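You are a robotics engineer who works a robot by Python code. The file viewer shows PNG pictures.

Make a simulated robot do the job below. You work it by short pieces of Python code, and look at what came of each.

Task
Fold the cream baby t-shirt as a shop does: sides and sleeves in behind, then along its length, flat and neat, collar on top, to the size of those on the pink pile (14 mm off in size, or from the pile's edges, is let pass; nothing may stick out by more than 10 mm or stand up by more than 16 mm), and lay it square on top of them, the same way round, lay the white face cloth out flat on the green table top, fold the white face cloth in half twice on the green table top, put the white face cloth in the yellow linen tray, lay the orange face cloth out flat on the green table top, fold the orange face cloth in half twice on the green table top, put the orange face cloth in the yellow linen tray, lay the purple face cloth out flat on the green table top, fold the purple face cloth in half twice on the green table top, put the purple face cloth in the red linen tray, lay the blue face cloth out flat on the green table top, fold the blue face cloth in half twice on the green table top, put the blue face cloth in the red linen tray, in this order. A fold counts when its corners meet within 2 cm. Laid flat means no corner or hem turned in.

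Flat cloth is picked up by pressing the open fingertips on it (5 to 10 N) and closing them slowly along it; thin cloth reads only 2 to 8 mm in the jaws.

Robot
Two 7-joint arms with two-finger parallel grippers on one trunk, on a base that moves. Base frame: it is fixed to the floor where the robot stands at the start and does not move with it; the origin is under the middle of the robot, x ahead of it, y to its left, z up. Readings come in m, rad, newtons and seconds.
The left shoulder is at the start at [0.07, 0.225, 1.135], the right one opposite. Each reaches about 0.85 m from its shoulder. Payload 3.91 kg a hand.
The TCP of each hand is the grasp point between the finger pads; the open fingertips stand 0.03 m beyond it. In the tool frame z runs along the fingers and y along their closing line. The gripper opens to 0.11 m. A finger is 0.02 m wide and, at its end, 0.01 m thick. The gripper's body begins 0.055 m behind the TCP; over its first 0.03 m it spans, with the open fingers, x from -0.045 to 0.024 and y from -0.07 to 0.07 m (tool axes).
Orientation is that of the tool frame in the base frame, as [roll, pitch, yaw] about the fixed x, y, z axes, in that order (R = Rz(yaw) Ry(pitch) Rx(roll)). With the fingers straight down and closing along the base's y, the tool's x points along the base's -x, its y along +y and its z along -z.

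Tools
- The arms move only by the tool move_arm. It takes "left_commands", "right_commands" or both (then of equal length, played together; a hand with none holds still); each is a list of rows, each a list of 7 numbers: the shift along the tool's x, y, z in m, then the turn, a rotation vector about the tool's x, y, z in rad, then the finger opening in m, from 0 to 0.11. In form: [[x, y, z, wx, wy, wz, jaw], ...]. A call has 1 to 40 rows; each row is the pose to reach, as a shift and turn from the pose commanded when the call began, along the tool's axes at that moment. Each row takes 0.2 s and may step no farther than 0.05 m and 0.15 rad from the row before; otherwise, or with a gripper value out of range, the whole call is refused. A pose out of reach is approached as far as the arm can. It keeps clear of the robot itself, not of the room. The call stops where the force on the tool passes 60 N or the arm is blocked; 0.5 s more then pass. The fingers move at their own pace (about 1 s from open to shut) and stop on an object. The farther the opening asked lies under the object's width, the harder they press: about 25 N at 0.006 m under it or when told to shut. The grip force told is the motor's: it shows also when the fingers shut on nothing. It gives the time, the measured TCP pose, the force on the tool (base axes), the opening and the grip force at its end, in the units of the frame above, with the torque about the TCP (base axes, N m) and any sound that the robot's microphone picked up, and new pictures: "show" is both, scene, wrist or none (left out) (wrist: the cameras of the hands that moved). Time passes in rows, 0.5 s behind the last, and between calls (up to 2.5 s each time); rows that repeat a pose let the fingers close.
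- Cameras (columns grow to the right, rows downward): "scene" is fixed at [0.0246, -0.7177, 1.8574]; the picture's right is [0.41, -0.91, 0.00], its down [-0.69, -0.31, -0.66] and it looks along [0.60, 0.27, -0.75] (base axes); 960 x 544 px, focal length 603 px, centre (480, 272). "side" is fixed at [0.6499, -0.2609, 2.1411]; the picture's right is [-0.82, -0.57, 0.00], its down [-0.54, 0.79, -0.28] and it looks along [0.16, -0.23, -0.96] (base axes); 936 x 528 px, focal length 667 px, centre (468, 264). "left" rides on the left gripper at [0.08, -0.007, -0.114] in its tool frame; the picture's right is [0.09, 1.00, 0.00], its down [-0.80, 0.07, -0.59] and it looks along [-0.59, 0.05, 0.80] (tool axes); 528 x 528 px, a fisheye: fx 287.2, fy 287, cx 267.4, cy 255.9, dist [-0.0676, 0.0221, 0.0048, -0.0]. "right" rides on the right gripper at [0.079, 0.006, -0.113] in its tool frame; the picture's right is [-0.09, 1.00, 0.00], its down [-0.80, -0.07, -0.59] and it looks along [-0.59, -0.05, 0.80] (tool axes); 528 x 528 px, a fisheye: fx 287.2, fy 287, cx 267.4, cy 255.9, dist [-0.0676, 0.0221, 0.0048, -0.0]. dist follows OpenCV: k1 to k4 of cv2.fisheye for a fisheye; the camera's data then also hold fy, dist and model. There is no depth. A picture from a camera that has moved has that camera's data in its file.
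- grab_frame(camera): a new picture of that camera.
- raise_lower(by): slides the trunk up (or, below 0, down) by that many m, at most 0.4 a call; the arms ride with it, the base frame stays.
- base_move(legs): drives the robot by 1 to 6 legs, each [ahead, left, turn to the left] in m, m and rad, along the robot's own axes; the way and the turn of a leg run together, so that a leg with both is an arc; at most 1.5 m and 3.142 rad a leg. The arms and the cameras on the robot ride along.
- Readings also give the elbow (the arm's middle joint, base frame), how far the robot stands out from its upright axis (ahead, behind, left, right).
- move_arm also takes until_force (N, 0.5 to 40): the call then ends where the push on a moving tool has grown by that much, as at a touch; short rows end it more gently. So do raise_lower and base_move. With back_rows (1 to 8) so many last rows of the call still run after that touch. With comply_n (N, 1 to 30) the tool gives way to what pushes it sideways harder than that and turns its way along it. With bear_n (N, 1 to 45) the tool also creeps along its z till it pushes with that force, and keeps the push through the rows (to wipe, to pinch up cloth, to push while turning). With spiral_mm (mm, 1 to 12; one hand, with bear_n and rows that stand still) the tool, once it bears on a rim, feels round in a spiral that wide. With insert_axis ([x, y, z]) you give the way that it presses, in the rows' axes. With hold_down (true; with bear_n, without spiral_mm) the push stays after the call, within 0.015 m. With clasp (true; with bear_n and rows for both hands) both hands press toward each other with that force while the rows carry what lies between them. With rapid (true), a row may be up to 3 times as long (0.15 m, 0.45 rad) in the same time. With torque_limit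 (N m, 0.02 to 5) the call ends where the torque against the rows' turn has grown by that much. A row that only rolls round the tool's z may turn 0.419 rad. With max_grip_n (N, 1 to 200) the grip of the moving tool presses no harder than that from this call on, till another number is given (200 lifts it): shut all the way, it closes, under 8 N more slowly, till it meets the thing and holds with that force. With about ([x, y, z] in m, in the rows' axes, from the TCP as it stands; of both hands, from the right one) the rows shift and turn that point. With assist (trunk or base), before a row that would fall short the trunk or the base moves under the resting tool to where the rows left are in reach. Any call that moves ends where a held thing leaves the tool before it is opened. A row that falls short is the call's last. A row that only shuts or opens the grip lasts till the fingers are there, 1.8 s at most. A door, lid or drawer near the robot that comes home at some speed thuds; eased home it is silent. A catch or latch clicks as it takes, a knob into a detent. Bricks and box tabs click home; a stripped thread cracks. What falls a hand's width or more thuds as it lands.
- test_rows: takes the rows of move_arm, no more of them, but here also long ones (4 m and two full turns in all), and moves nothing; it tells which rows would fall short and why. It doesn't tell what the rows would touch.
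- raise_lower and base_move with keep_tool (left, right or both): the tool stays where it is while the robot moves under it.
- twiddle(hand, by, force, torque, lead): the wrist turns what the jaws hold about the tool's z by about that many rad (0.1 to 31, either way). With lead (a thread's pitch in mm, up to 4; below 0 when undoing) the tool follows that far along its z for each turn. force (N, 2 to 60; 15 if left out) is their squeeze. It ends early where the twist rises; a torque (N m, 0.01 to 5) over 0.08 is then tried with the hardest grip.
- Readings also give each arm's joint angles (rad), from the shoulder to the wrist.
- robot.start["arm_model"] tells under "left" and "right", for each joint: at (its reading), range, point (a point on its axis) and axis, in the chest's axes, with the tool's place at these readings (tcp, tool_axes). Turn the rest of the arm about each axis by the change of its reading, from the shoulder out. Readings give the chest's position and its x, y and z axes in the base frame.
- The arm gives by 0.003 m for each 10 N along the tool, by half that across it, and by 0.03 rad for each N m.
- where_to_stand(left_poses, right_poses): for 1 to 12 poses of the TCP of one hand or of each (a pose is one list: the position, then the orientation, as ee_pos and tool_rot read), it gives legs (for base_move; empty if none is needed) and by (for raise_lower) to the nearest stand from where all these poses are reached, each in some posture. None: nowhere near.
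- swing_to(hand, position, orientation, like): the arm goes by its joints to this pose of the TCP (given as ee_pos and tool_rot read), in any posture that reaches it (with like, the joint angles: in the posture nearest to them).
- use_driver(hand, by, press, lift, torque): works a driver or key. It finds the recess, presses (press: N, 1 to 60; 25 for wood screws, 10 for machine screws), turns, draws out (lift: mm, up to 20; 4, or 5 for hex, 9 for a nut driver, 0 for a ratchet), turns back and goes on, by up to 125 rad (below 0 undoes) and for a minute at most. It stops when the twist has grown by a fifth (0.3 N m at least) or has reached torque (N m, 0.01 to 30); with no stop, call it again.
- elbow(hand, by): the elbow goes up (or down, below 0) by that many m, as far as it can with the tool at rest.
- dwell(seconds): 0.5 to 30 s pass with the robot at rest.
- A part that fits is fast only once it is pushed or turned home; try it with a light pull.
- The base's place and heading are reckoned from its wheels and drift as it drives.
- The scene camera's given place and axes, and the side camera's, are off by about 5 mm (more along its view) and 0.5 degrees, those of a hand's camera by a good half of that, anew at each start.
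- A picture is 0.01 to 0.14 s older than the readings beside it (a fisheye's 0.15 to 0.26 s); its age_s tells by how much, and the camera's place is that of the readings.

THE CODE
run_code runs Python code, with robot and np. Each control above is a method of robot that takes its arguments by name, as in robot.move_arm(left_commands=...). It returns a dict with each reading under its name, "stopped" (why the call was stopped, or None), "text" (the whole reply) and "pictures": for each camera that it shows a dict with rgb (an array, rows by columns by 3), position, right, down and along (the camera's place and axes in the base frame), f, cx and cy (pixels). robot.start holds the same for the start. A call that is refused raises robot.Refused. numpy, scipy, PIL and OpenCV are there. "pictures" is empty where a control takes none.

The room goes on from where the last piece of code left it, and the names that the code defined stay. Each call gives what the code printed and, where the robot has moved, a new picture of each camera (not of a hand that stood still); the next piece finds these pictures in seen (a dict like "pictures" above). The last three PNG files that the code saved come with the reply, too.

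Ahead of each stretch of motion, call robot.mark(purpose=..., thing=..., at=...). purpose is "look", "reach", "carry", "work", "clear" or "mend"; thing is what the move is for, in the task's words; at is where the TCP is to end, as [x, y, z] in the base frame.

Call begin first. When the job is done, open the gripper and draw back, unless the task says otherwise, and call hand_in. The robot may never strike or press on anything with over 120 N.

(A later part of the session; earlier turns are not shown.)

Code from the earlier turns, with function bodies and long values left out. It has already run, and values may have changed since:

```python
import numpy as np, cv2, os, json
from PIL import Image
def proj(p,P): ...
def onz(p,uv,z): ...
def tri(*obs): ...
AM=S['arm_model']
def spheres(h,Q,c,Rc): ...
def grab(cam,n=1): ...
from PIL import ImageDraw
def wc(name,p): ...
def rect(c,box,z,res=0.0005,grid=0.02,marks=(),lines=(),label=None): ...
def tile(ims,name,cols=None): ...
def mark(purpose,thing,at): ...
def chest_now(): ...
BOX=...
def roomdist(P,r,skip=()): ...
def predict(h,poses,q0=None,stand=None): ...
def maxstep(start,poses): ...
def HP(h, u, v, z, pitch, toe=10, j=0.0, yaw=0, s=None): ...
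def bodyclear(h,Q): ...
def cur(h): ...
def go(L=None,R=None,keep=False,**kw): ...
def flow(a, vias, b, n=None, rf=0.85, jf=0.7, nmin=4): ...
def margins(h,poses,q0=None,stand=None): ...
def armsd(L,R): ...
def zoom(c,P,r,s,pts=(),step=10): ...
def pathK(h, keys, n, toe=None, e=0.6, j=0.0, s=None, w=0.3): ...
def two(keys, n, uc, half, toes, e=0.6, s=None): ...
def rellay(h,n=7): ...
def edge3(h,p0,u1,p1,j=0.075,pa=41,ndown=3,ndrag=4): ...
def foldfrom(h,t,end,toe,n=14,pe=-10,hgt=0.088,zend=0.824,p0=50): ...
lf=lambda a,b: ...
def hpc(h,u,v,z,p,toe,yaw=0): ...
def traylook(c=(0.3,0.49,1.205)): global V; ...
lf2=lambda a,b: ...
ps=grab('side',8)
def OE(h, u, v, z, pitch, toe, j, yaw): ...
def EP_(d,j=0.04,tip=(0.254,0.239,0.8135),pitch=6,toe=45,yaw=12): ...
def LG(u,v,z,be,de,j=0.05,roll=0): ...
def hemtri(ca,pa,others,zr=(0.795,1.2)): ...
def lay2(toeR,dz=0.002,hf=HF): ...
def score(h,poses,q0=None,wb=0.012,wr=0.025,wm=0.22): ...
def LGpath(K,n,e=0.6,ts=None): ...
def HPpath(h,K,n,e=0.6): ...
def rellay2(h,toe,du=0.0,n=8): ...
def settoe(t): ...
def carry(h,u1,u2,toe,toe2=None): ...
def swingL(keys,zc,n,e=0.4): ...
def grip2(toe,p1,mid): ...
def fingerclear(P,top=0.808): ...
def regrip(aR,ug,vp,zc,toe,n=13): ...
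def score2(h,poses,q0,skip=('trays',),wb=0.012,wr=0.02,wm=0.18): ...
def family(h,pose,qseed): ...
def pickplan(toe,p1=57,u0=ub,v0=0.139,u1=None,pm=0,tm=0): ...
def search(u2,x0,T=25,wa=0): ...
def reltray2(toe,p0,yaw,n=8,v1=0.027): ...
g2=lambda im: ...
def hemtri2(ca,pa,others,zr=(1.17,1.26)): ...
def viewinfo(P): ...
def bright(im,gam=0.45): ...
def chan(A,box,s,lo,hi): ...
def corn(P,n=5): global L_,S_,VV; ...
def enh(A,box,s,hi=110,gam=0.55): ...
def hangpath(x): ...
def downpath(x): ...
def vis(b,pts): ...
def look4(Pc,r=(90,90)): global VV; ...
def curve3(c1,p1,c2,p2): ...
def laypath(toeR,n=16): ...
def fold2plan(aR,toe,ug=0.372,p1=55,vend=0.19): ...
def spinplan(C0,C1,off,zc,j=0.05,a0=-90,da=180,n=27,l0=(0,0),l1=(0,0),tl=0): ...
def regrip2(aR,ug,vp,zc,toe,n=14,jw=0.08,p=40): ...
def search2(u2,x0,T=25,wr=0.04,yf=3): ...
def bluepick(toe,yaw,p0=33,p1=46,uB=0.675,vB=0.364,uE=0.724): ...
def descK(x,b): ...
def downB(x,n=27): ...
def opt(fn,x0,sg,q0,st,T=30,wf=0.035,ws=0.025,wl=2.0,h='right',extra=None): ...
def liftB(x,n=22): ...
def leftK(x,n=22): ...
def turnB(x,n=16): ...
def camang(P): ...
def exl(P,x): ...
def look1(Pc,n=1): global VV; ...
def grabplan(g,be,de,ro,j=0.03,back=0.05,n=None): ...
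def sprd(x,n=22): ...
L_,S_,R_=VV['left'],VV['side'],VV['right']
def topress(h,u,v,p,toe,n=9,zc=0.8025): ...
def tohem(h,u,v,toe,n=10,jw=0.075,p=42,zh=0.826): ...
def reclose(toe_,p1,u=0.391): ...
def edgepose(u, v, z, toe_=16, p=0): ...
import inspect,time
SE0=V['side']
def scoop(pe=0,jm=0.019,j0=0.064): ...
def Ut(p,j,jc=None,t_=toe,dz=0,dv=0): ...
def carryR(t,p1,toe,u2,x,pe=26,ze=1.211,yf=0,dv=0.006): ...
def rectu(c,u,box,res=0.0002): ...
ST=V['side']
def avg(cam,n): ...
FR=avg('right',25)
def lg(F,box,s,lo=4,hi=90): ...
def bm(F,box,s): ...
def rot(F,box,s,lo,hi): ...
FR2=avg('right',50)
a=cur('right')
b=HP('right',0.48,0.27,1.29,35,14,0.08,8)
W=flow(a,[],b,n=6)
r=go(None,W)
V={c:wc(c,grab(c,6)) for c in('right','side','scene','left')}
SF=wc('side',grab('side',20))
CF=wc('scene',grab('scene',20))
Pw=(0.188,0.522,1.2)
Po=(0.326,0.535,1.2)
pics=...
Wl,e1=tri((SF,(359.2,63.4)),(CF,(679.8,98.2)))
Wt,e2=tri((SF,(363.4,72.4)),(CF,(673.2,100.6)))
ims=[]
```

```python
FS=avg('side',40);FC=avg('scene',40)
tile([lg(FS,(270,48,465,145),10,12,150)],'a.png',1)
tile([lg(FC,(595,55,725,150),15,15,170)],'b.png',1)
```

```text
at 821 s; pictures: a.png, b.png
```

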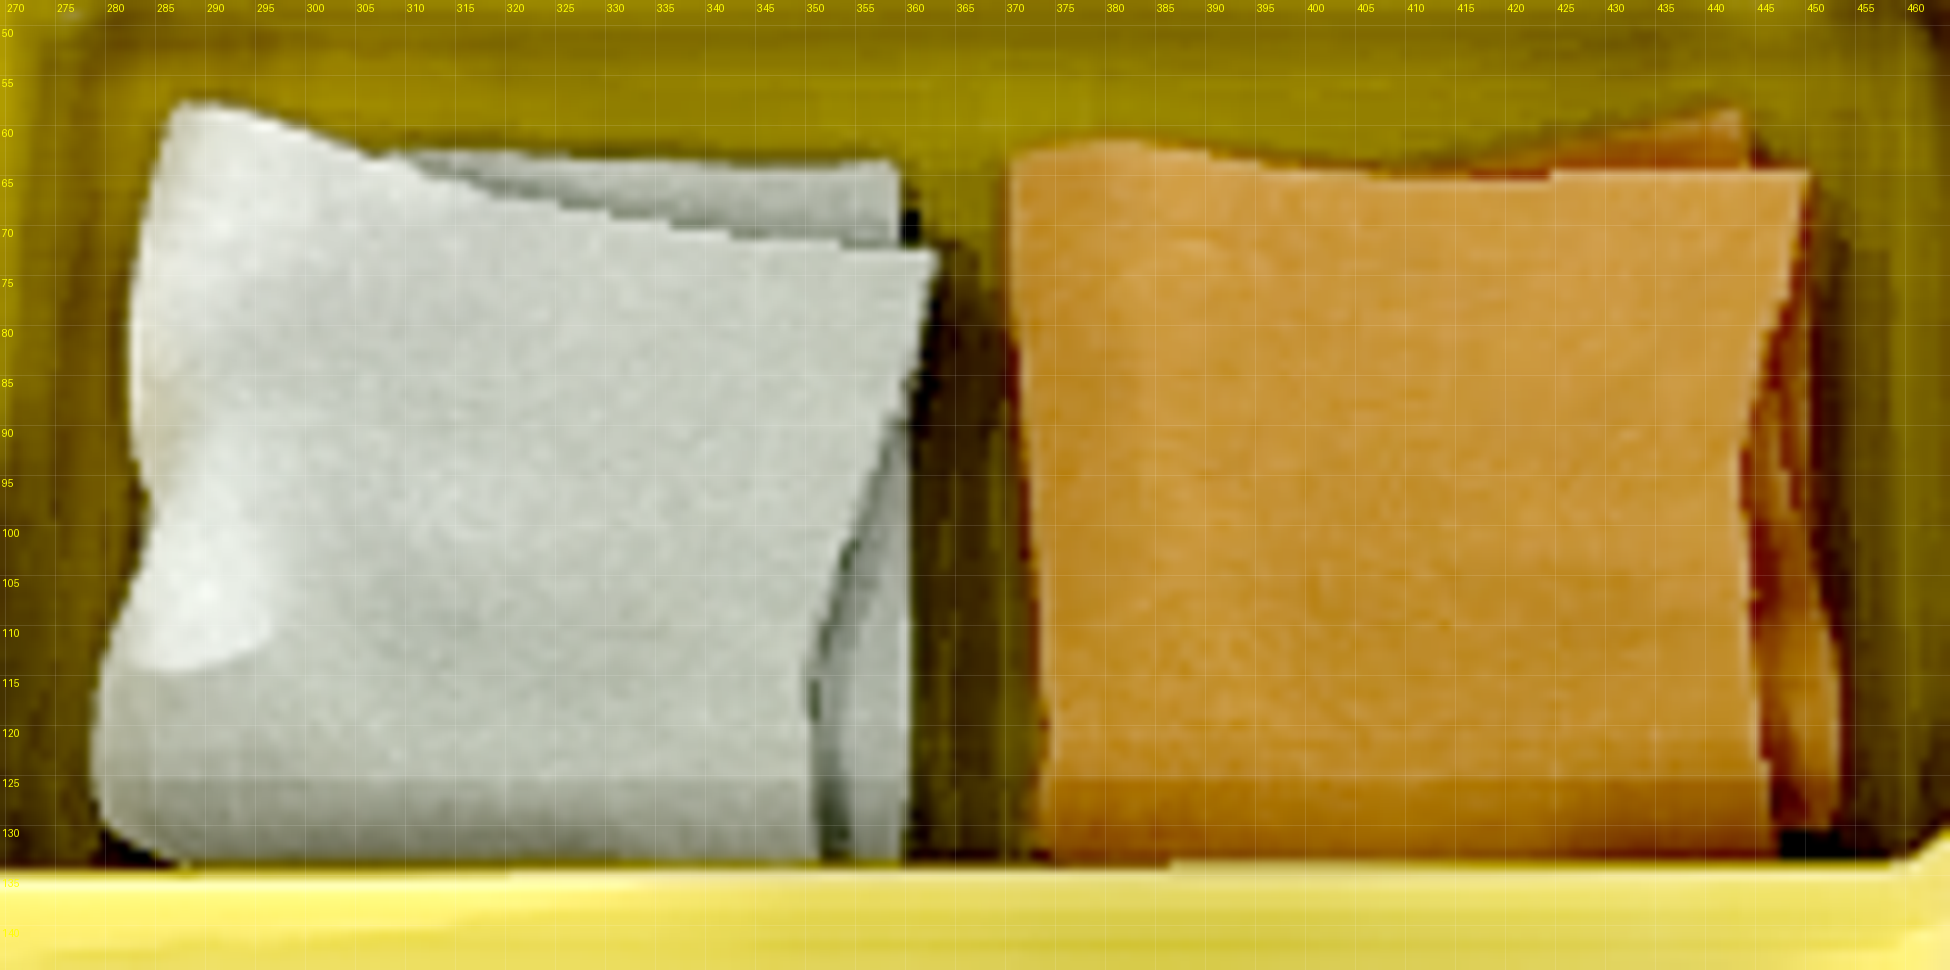

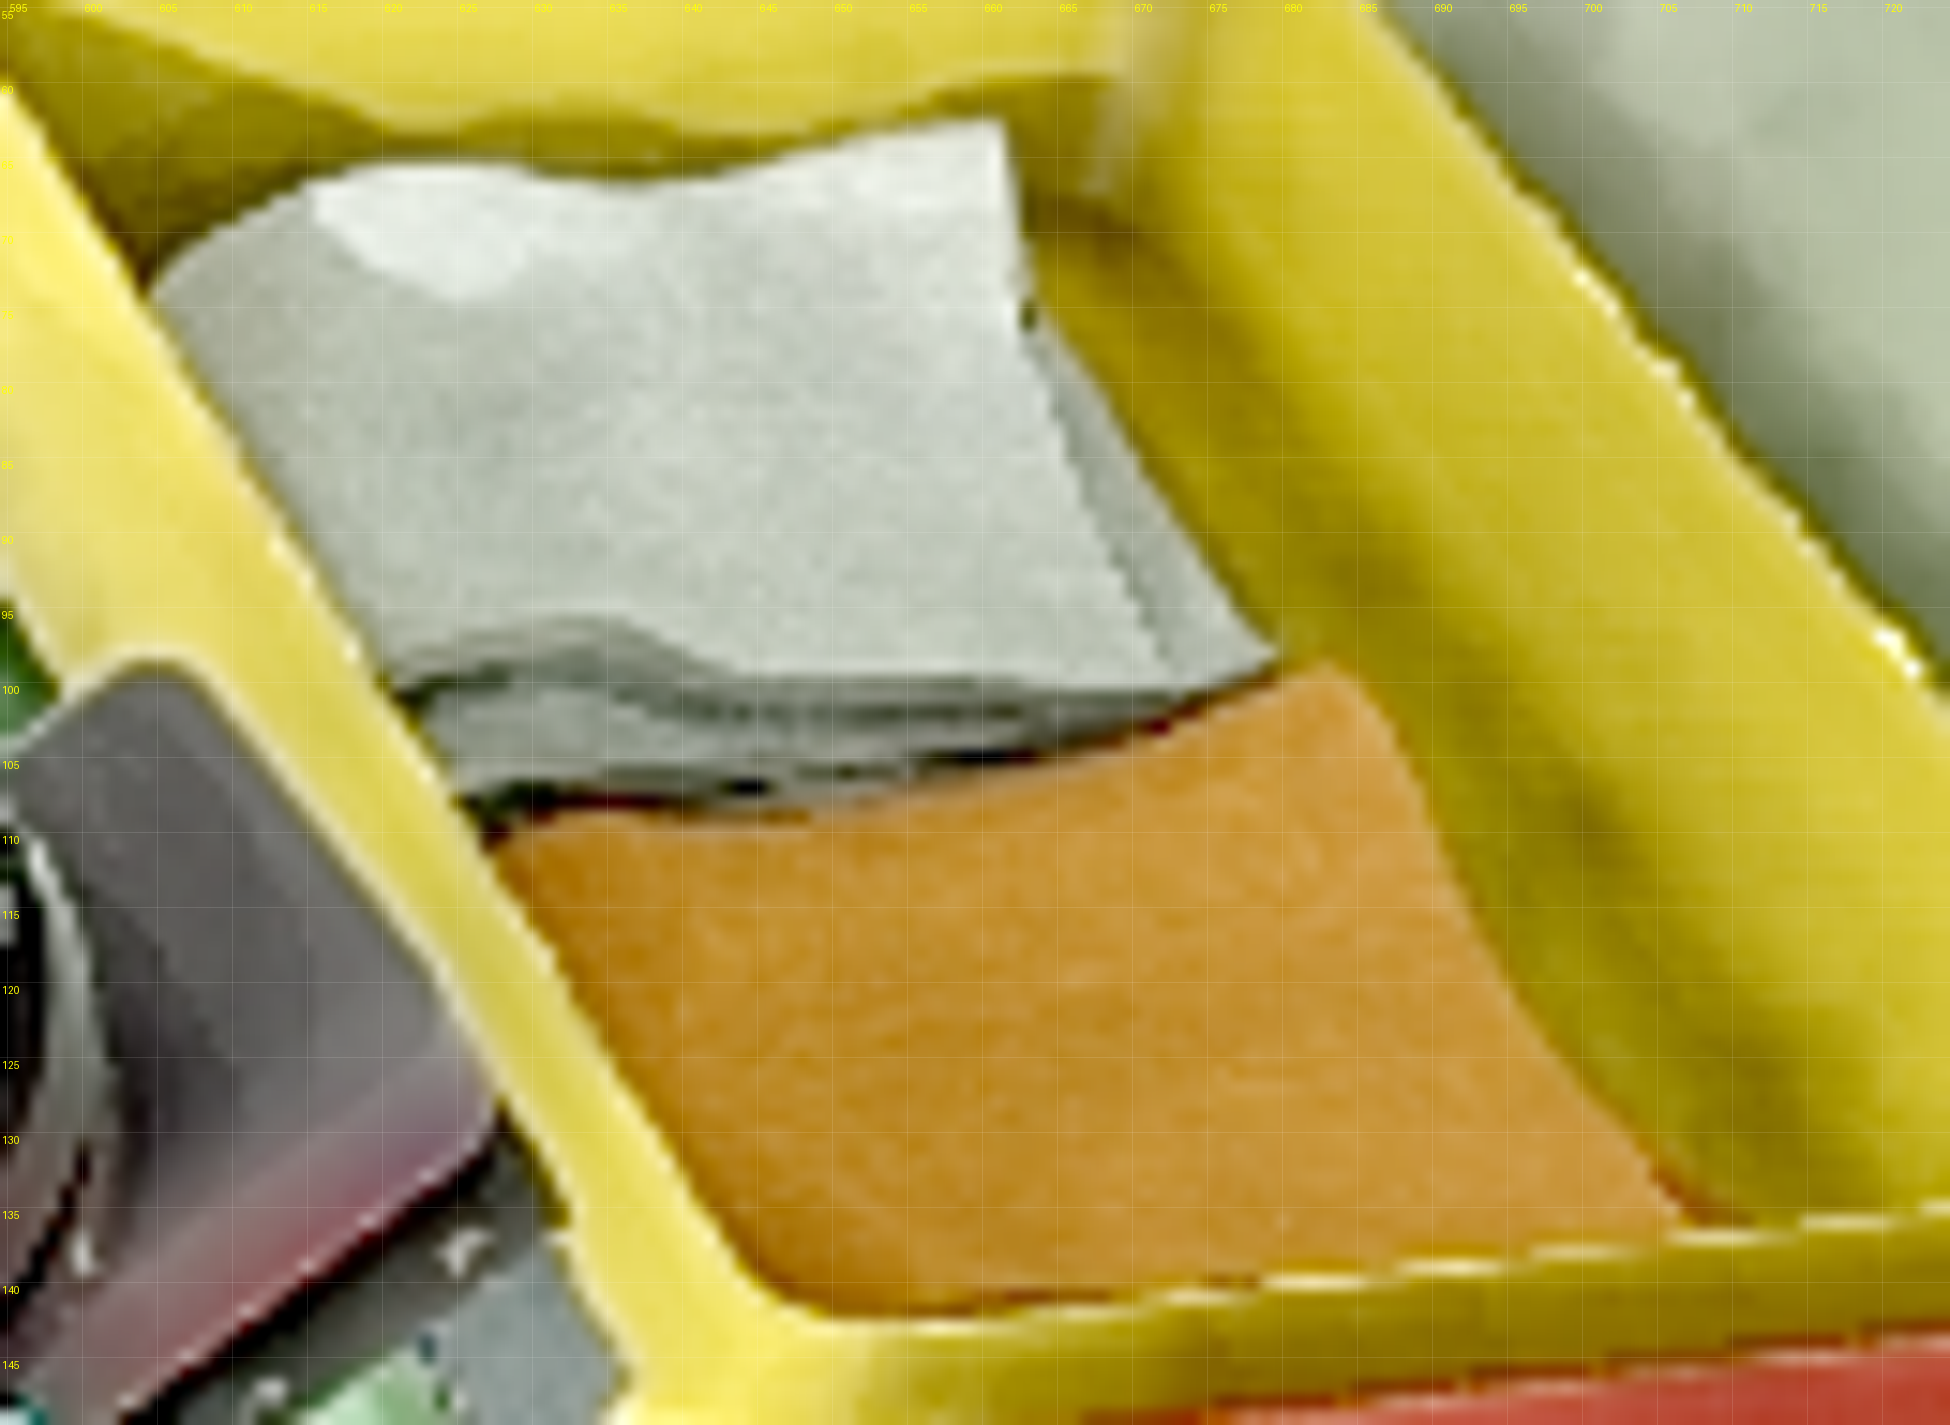

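```python
import types
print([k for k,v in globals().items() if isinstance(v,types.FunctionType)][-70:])
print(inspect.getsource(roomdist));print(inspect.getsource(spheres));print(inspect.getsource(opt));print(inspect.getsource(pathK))
c_,Rc_=chest_now();print(c_)
Q,P,r_,e=predict('right',[cur('right')]);print(np.round(P[0][:3],3))
Q,P,r_,e=predict('left',[cur('left')]);print(np.round(P[0][:3],3))
```

```text
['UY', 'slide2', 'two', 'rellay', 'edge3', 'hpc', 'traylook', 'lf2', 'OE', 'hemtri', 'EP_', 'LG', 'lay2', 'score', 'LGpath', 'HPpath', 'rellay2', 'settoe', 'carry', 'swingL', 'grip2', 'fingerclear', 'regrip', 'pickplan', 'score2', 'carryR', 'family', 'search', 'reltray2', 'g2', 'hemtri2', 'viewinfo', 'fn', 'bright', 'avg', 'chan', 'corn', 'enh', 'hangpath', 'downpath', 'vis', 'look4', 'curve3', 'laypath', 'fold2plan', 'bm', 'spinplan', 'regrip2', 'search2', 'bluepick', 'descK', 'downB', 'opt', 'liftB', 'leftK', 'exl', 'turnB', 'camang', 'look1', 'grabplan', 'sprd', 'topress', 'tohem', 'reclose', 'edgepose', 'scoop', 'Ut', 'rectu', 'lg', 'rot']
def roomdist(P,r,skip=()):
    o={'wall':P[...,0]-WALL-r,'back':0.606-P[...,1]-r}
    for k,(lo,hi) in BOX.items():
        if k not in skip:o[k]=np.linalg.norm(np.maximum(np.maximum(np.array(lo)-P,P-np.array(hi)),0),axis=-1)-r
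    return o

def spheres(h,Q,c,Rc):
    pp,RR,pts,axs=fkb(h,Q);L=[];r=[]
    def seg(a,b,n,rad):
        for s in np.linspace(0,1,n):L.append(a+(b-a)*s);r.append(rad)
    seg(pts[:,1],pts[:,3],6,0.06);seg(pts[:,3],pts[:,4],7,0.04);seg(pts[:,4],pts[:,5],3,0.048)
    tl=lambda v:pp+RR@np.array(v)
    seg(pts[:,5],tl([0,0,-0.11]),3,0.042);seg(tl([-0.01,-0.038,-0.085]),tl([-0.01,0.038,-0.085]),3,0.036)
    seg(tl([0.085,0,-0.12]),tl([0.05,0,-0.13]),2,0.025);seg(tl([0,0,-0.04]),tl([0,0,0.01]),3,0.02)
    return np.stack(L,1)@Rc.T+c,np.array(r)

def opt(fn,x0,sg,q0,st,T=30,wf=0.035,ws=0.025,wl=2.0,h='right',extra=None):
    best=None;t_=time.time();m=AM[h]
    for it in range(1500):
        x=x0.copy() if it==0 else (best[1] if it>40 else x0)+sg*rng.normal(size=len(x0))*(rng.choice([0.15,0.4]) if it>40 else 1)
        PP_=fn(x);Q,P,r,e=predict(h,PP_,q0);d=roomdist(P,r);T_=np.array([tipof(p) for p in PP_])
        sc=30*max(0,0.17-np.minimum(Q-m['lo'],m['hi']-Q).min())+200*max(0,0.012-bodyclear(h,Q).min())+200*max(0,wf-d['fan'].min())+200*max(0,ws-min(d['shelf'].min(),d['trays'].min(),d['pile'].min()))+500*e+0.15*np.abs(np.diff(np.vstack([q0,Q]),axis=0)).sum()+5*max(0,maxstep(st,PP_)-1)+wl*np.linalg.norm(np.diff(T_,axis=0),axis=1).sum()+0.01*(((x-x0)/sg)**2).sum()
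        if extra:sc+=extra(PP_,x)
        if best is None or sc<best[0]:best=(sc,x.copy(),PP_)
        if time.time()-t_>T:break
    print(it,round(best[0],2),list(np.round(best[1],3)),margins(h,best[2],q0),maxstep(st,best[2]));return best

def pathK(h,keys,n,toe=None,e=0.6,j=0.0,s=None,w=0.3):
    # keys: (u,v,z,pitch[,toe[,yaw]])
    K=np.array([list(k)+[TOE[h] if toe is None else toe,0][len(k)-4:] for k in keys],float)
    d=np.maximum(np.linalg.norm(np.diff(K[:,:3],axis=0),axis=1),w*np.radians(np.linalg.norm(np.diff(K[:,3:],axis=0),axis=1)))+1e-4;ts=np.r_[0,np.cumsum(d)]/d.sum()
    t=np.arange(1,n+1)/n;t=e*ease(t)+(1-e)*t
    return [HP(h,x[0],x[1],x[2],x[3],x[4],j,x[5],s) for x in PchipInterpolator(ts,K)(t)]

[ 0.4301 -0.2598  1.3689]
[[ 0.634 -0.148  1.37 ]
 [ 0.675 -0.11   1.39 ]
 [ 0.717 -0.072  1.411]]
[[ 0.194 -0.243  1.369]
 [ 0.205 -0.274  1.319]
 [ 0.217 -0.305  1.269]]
at 821 s; pictures: none, as the robot has not moved
```

```python
print(BOX)
a=cur('right');m=AM['right']
def lean(u,v,z,toe_,yaw_,p_=0,j=0.0):return HP('right',u,v,z,p_,toe_,j,yaw_)
for toe_,yaw_,p_ in[(30,-45,0),(35,-50,0),(40,-50,0),(45,-50,0),(35,-25,15),(30,0,25),(40,-20,15),(35,-70,0)]:
    b=lean(0.175,0.505,1.205,toe_,yaw_,p_);h_=lean(0.22,0.46,1.29,toe_,yaw_,p_)
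    W=flow(a,[],h_)+flow(h_,[],b)
    print(toe_,yaw_,p_,margins('right',W))
```

```text
{'shelf': ([-0.005, 0.377, 1.155], [0.725, 0.606, 1.181]), 'trays': ([0.04, 0.39, 1.18], [0.7, 0.57, 1.25]), 'handle': ([-0.03, -0.23, 1.005], [0.043, -0.1, 1.035]), 'fan': ([0.97, 0.0, 0.7], [1.4, 0.4, 1.5]), 'pile': ([0.495, 0.025, 0.78], [0.69, 0.195, 0.872])}
30 -45 0 mar 0.00@12 j2 body 0.005@13 err 0.035 shelf 0.021 trays -0.020 q [ 1.67 -0.4  -2.57  0.06 -0.6   0.89  2.27]
35 -50 0 mar 0.00@14 j2 body 0.008@14 err 0.019 shelf 0.020 trays -0.020 q [ 1.72 -0.37 -2.57  0.21 -0.53  0.75  2.42]
40 -50 0 mar 0.00@15 j2 body 0.005@14 err 0.004 shelf 0.019 trays -0.020 q [ 1.67 -0.39 -2.56  0.14 -0.5   0.71  2.41]
45 -50 0 mar 0.08@15 j1 body 0.010@15 err 0.001 shelf 0.018 trays -0.020 q [ 1.68 -0.32 -2.01  0.2  -0.74  0.33  1.93]
35 -25 15 mar 0.00@13 j2 body 0.010@13 err 0.011 shelf 0.020 trays -0.020 q [ 1.7  -0.35 -2.57  0.19 -0.45  0.76  1.94]
30 0 25 mar 0.00@13 j2 body 0.012@13 err 0.012 shelf 0.020 trays -0.020 q [ 1.68 -0.31 -2.57  0.18 -0.32  0.83  1.55]
40 -20 15 mar 0.05@13 j2 body 0.012@13 err 0.001 shelf 0.019 trays -0.020 q [ 1.66 -0.31 -2.51  0.17 -0.33  0.78  1.88]
35 -70 0 mar 0.00@15 j1 body 0.001@13 err 0.034 shelf 0.020 trays -0.020 q [ 1.79 -0.4  -2.57  0.32 -0.7   0.59  2.7 ]
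at 821 s; pictures: none, as the robot has not moved
```

```python
Cw=np.array([0.19,0.525,1.2]);Co=np.array([0.328,0.536,1.2]);cand=[]
rt=np.array([-0.09,1,0]);dn=np.array([-0.8,-0.07,-0.59]);al=np.array([-0.59,-0.05,0.8])
def pix(b,X):
    d=b[1].T@(X-b[0])-np.array([0.079,0.006,-0.113]);c=np.array([d@rt,d@dn,d@al]);th=np.arctan2(np.hypot(*c[:2]),c[2]);r=287*th*(1-0.0676*th**2+0.0221*th**4)
    return np.array([267.4,255.9])+r*c[:2]/np.hypot(*c[:2])
for u in(0.22,0.25,0.28):
 for v in(0.42,0.45):
  for z in(1.30,1.33):
   for p_ in(25,35):
    for t_ in(8,18):
     for y_ in(-20,-5,8):
        b=HP('right',u,v,z,p_,t_,0.08,y_);cp=b[0]+b[1]@np.array([0.079,0.006,-0.113]);pw=pix(b,Cw);po=pix(b,Co)
        if pw[1]>185 or np.hypot(*(po-[267,256]))>255 or po[1]<8:continue
        W=flow(a,[],b);Q,P,r_,e=predict('right',W);d=roomdist(P,r_);mar=np.minimum(Q-m['lo'],m['hi']-Q).min()
        if mar>0.1 and e<0.001 and d['trays'].min()>0.02 and bodyclear('right',Q).min()>0.015:cand.append((round(np.linalg.norm(cp-Cw),3),(u,v,z,p_,t_,y_),len(W),round(mar,2),np.round(cp,2),pw.round(),po.round(),round(d['trays'].min(),3)))
for c in sorted(cand,key=lambda x:x[0])[:25]:print(c)
```

```text
(np.float64(0.282), (0.22, 0.45, 1.3, 35, 18, -5), 10, np.float64(0.19), array([0.33, 0.37, 1.39]), array([266., 153.]), array([227.,  19.]), np.float64(0.043))
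(np.float64(0.293), (0.25, 0.45, 1.3, 25, 18, 8), 9, np.float64(0.2), array([0.38, 0.41, 1.4 ]), array([237., 165.]), array([221.,  33.]), np.float64(0.044))
(np.float64(0.294), (0.25, 0.45, 1.3, 35, 18, 8), 9, np.float64(0.2), array([0.38, 0.4 , 1.39]), array([259., 160.]), array([250.,  29.]), np.float64(0.043))
(np.float64(0.297), (0.22, 0.42, 1.3, 25, 18, -5), 10, np.float64(0.19), array([0.33, 0.36, 1.4 ]), array([219., 155.]), array([170.,  33.]), np.float64(0.046))
(np.float64(0.298), (0.25, 0.45, 1.3, 25, 18, -5), 9, np.float64(0.19), array([0.36, 0.39, 1.4 ]), array([251., 180.]), array([206.,  55.]), np.float64(0.044))
(np.float64(0.298), (0.25, 0.45, 1.3, 35, 18, -5), 9, np.float64(0.19), array([0.36, 0.37, 1.39]), array([271., 177.]), array([234.,  50.]), np.float64(0.043))
(np.float64(0.299), (0.22, 0.42, 1.3, 35, 8, 8), 9, np.float64(0.19), array([0.33, 0.35, 1.4 ]), array([237., 150.]), array([226.,  21.]), np.float64(0.045))
(np.float64(0.299), (0.22, 0.42, 1.3, 35, 18, -5), 9, np.float64(0.19), array([0.33, 0.34, 1.39]), array([242., 148.]), array([202.,  25.]), np.float64(0.044))
(np.float64(0.299), (0.25, 0.45, 1.3, 35, 8, 8), 9, np.float64(0.19), array([0.36, 0.38, 1.4 ]), array([261., 183.]), array([253.,  51.]), np.float64(0.043))
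(np.float64(0.303), (0.22, 0.45, 1.33, 35, 18, -5), 10, np.float64(0.19), array([0.33, 0.37, 1.42]), array([283., 139.]), array([250.,  14.]), np.float64(0.063))
(np.float64(0.306), (0.25, 0.42, 1.3, 25, 18, 8), 9, np.float64(0.2), array([0.38, 0.38, 1.4 ]), array([211., 158.]), array([190.,  33.]), np.float64(0.046))
(np.float64(0.308), (0.25, 0.42, 1.3, 35, 18, 8), 9, np.float64(0.2), array([0.38, 0.37, 1.39]), array([235., 151.]), array([220.,  27.]), np.float64(0.044))
(np.float64(0.313), (0.25, 0.42, 1.3, 25, 18, -5), 9, np.float64(0.19), array([0.36, 0.36, 1.4 ]), array([226., 177.]), array([179.,  61.]), np.float64(0.046))
(np.float64(0.314), (0.25, 0.42, 1.3, 35, 8, 8), 9, np.float64(0.19), array([0.36, 0.35, 1.4 ]), array([238., 174.]), array([226.,  50.]), np.float64(0.045))
(np.float64(0.314), (0.25, 0.45, 1.33, 35, 18, 8), 9, np.float64(0.2), array([0.38, 0.4 , 1.42]), array([275., 147.]), array([271.,  24.]), np.float64(0.063))
(np.float64(0.314), (0.28, 0.45, 1.3, 35, 18, 8), 8, np.float64(0.2), array([0.41, 0.4 , 1.39]), array([259., 181.]), array([250.,  61.]), np.float64(0.043))
(np.float64(0.315), (0.25, 0.42, 1.3, 35, 18, -5), 9, np.float64(0.19), array([0.36, 0.34, 1.39]), array([248., 171.]), array([209.,  53.]), np.float64(0.044))
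(np.float64(0.318), (0.25, 0.45, 1.33, 35, 18, -5), 9, np.float64(0.19), array([0.36, 0.37, 1.42]), array([286., 162.]), array([256.,  43.]), np.float64(0.063))
(np.float64(0.319), (0.22, 0.42, 1.33, 35, 18, -5), 10, np.float64(0.19), array([0.33, 0.34, 1.42]), array([259., 135.]), array([224.,  19.]), np.float64(0.068))
(np.float64(0.32), (0.22, 0.42, 1.33, 35, 8, 8), 10, np.float64(0.19), array([0.33, 0.35, 1.43]), array([255., 140.]), array([247.,  20.]), np.float64(0.068))
(np.float64(0.32), (0.25, 0.45, 1.33, 35, 8, 8), 9, np.float64(0.19), array([0.36, 0.38, 1.43]), array([277., 171.]), array([273.,  49.]), np.float64(0.063))
(np.float64(0.325), (0.28, 0.42, 1.3, 25, 18, 8), 8, np.float64(0.2), array([0.41, 0.38, 1.4 ]), array([214., 178.]), array([192.,  63.]), np.float64(0.045))
(np.float64(0.326), (0.25, 0.42, 1.33, 25, 18, 8), 9, np.float64(0.19), array([0.38, 0.38, 1.43]), array([225., 143.]), array([210.,  27.]), np.float64(0.068))
(np.float64(0.328), (0.25, 0.42, 1.33, 35, 18, 8), 9, np.float64(0.2), array([0.38, 0.37, 1.42]), array([252., 138.]), array([242.,  21.]), np.float64(0.067))
(np.float64(0.328), (0.28, 0.42, 1.3, 35, 18, 8), 8, np.float64(0.2), array([0.41, 0.37, 1.39]), array([236., 171.]), array([221.,  56.]), np.float64(0.044))
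at 821 s; pictures: none, as the robot has not moved
```

```python
b=HP('right',0.25,0.45,1.305,33,17,0.08,-3);W=flow(a,[(0.365,0.365,1.312)],b)
print(len(W),maxstep(a,W),margins('right',W),armsd([cur('left')]*len(W),W).min())
mark('look','white face cloth',b[0])
r=go(None,W)
print(r['stopped'])
RW=wc('right',grab('right',2));FW=avg('right',40)
x,y=proj(RW,Cw).astype(int);x2,y2=proj(RW,Co).astype(int);print(x,y,x2,y2)
tile([lg(FW,(x-27,y-27,x+27,y+27),18,10,190),lg(FW,(x2-27,y2-27,x2+27,y2+27),18,6,150)],'a.png',2)
lg(FW,(200,10,420,270),7,8,200).save('b.png')
```

```text
9 0.9868138616185057 mar 0.19@0 j4 body 0.026@8 err 0.000  q [ 1.99 -0.04 -1.82  0.75 -1.15  0.14  1.05] 0.328
  > right joints allow a turn about the tool's z of: [4.363, -4.712]
  > stops so far: 1
L tcp [0.1512 0.0677 1.013 ] cam 180 lean [  0.6 -42. ] jaw 0.0397 gf 0.1 F [-3.3 -1.6 -4.9] q [-0.66 -0.09  0.14  2.39 -0.46 -0.97 -1.46] elb [ 0.26 -0.4   1.12]
R tcp [0.2581 0.4333 1.3303] cam 7 lean [ 15.5 -32.3] jaw 0.0804 gf 0.0 F [-1.1 -1.1 -0.2] q [ 2.01 -0.01 -1.82  0.81 -1.15  0.13  1.08] elb [0.55 0.12 1.49]
None
271 174 241 48
at 824 s; pictures: scene, right, side, a.png, b.png
```

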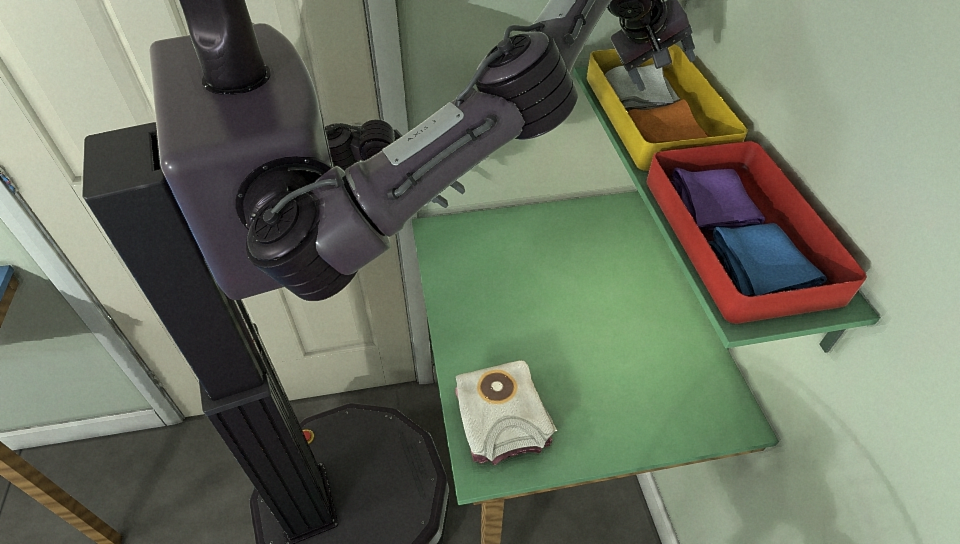

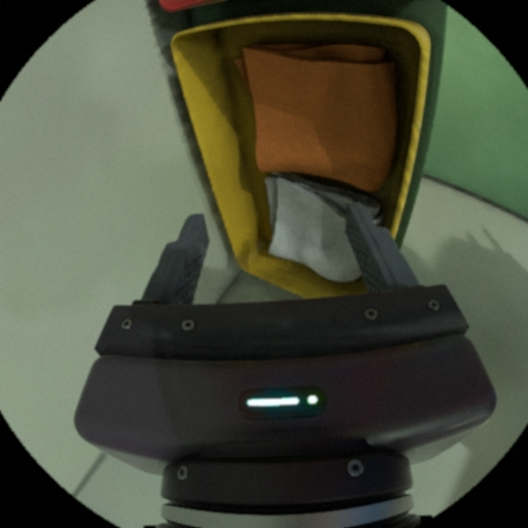

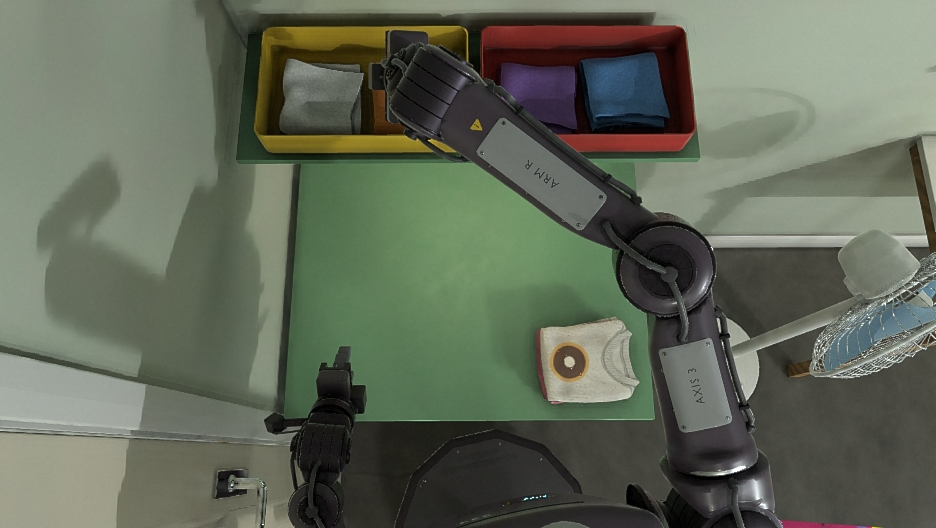

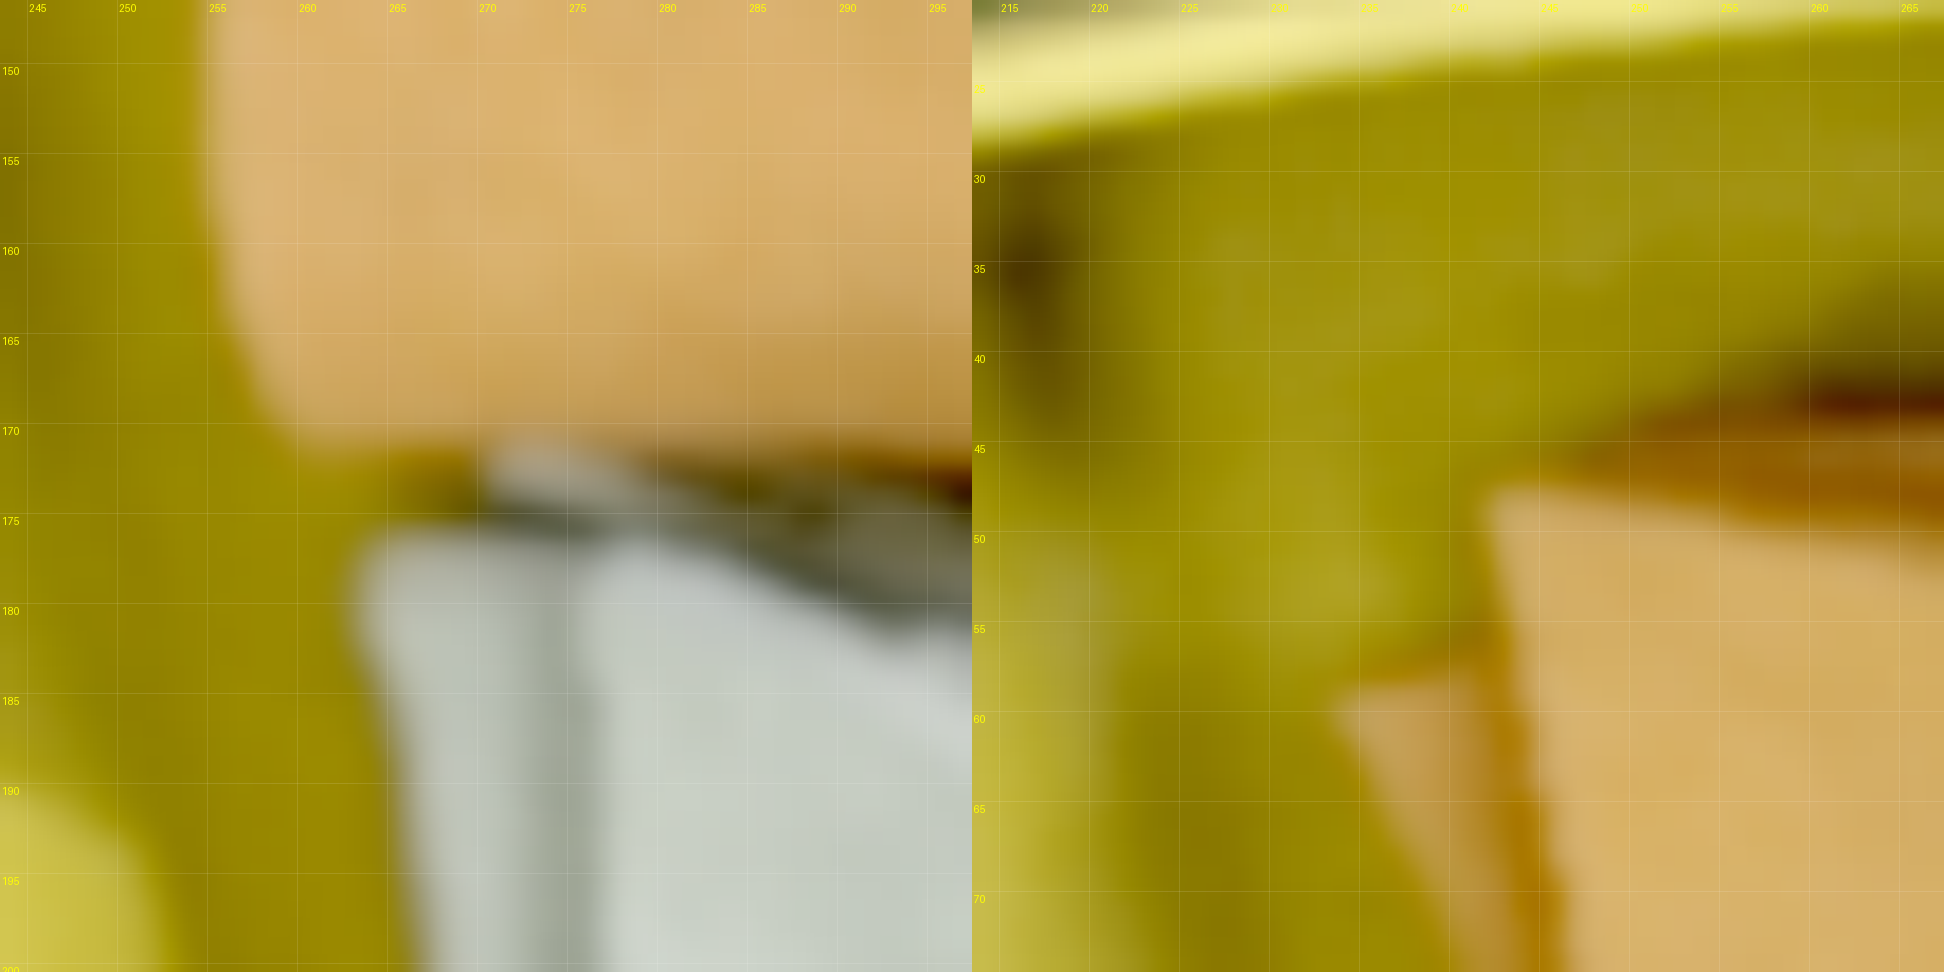

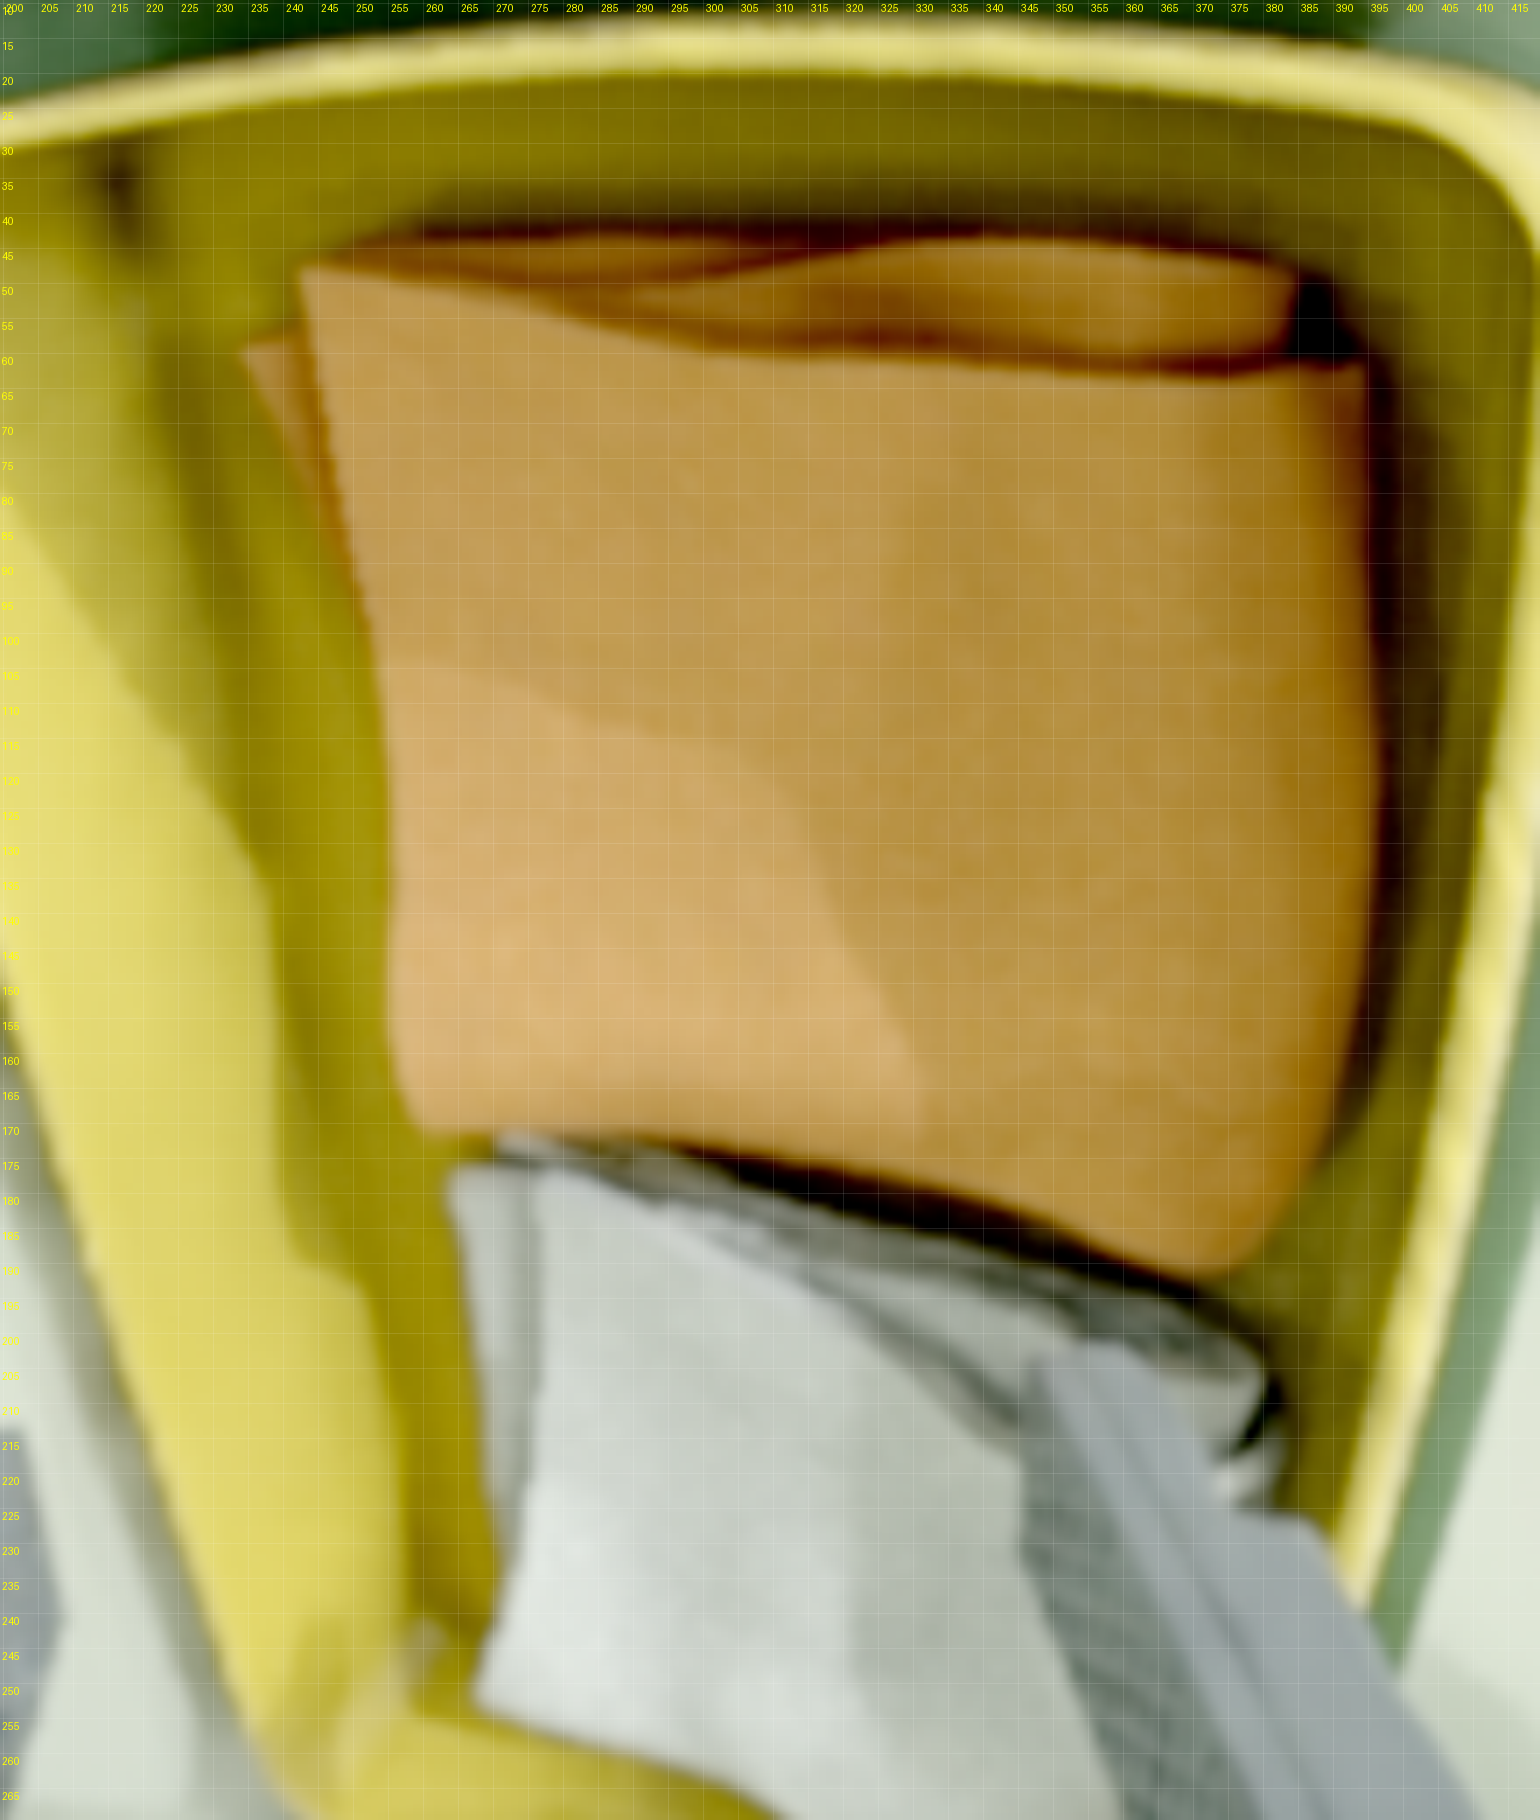

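```python
def T2(a_,b_):
    P,e=tri((RW,a_),(SF,b_));return P,e[0]
w3,e3=T2((262.7,176),(359.3,63.3));w4,e4=T2((275.8,175.8),(363.5,72.2));w2,e2=T2((270.5,170.8),(361,68.5))
o3,f3=T2((233.2,59),(443.7,58.1));o4,f4=T2((241.8,47.2),(450.5,64.3))
for n_,P,e in[('w3',w3,e3),('w4',w4,e4),('w2',w2,e2),('o3',o3,f3),('o4',o4,f4)]:print(n_,np.round(P,4),round(e,4))
print('white',np.linalg.norm((w3-w4)[:2]),np.linalg.norm(w3-w4),'orange',np.linalg.norm((o3-o4)[:2]),np.linalg.norm(o3-o4))
print(RW['position'])
for dz in(0,0.002,0.004,0.006):
    print(dz,'R',np.round(onz(RW,(262.7,176),1.200)-onz(RW,(275.8,175.8),1.200+dz),4),'S',np.round(onz(SF,(359.3,63.3),1.2)-onz(SF,(363.5,72.2),1.2+dz),4),'| orange R',np.round(onz(RW,(233.2,59),1.2)-onz(RW,(241.8,47.2),1.2+dz),4),'S',np.round(onz(SF,(443.7,58.1),1.2)-onz(SF,(450.5,64.3),1.2+dz),4))
```

```text
w3 [0.1882 0.5337 1.2035] 0.0008
w4 [0.196 0.515 1.207] 0.0004
w2 [0.1895 0.5302 1.1936] 0.0005
o3 [0.3225 0.5317 1.2185] 0.0005
o4 [0.3333 0.518  1.2225] 0.0004
white 0.02026280698073481 0.02055484207481114 orange 0.017458621773540215 0.017929064996773835
[0.3646 0.3805 1.3998]
0 R [-0.005   0.0171  0.    ] S [-0.0073  0.0161  0.    ] | orange R [-0.0111  0.0116  0.    ] S [-0.0109  0.0113  0.    ]
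0.002 R [-0.0067  0.0185 -0.002 ] S [-0.0077  0.0174 -0.002 ] | orange R [-0.0115  0.0131 -0.002 ] S [-0.011   0.0126 -0.002 ]
0.004 R [-0.0085  0.0199 -0.004 ] S [-0.008   0.0186 -0.004 ] | orange R [-0.0118  0.0147 -0.004 ] S [-0.011   0.0139 -0.004 ]
0.006 R [-0.0102  0.0213 -0.006 ] S [-0.0083  0.0199 -0.006 ] | orange R [-0.0122  0.0162 -0.006 ] S [-0.011   0.0152 -0.006 ]
at 824 s; pictures: none, as the robot has not moved
```

```python
SN=wc('side',grab('side',10));ims=[]
for k_,v in[('ps',ps),('S_',S_),('SE0',SE0),('ST',ST),('SF',SF),('now',SN)]:
    v=v['side'] if 'rgb' not in v else v
    for bx_ in[(545,105,590,138),(640,105,685,138)]:
        im=lg(v['rgb'].astype(float),bx_,10,5,110);ImageDraw.Draw(im).text((150,300),k_,fill='white');ims.append(im)
tile(ims,'a.png',4)
tile([lg(FR,(285,165,350,235),13,3,70),lg(FR2,(240,155,300,225),13,3,70)],'b.png',2)
```

```text
at 824 s; pictures: a.png, b.png
```

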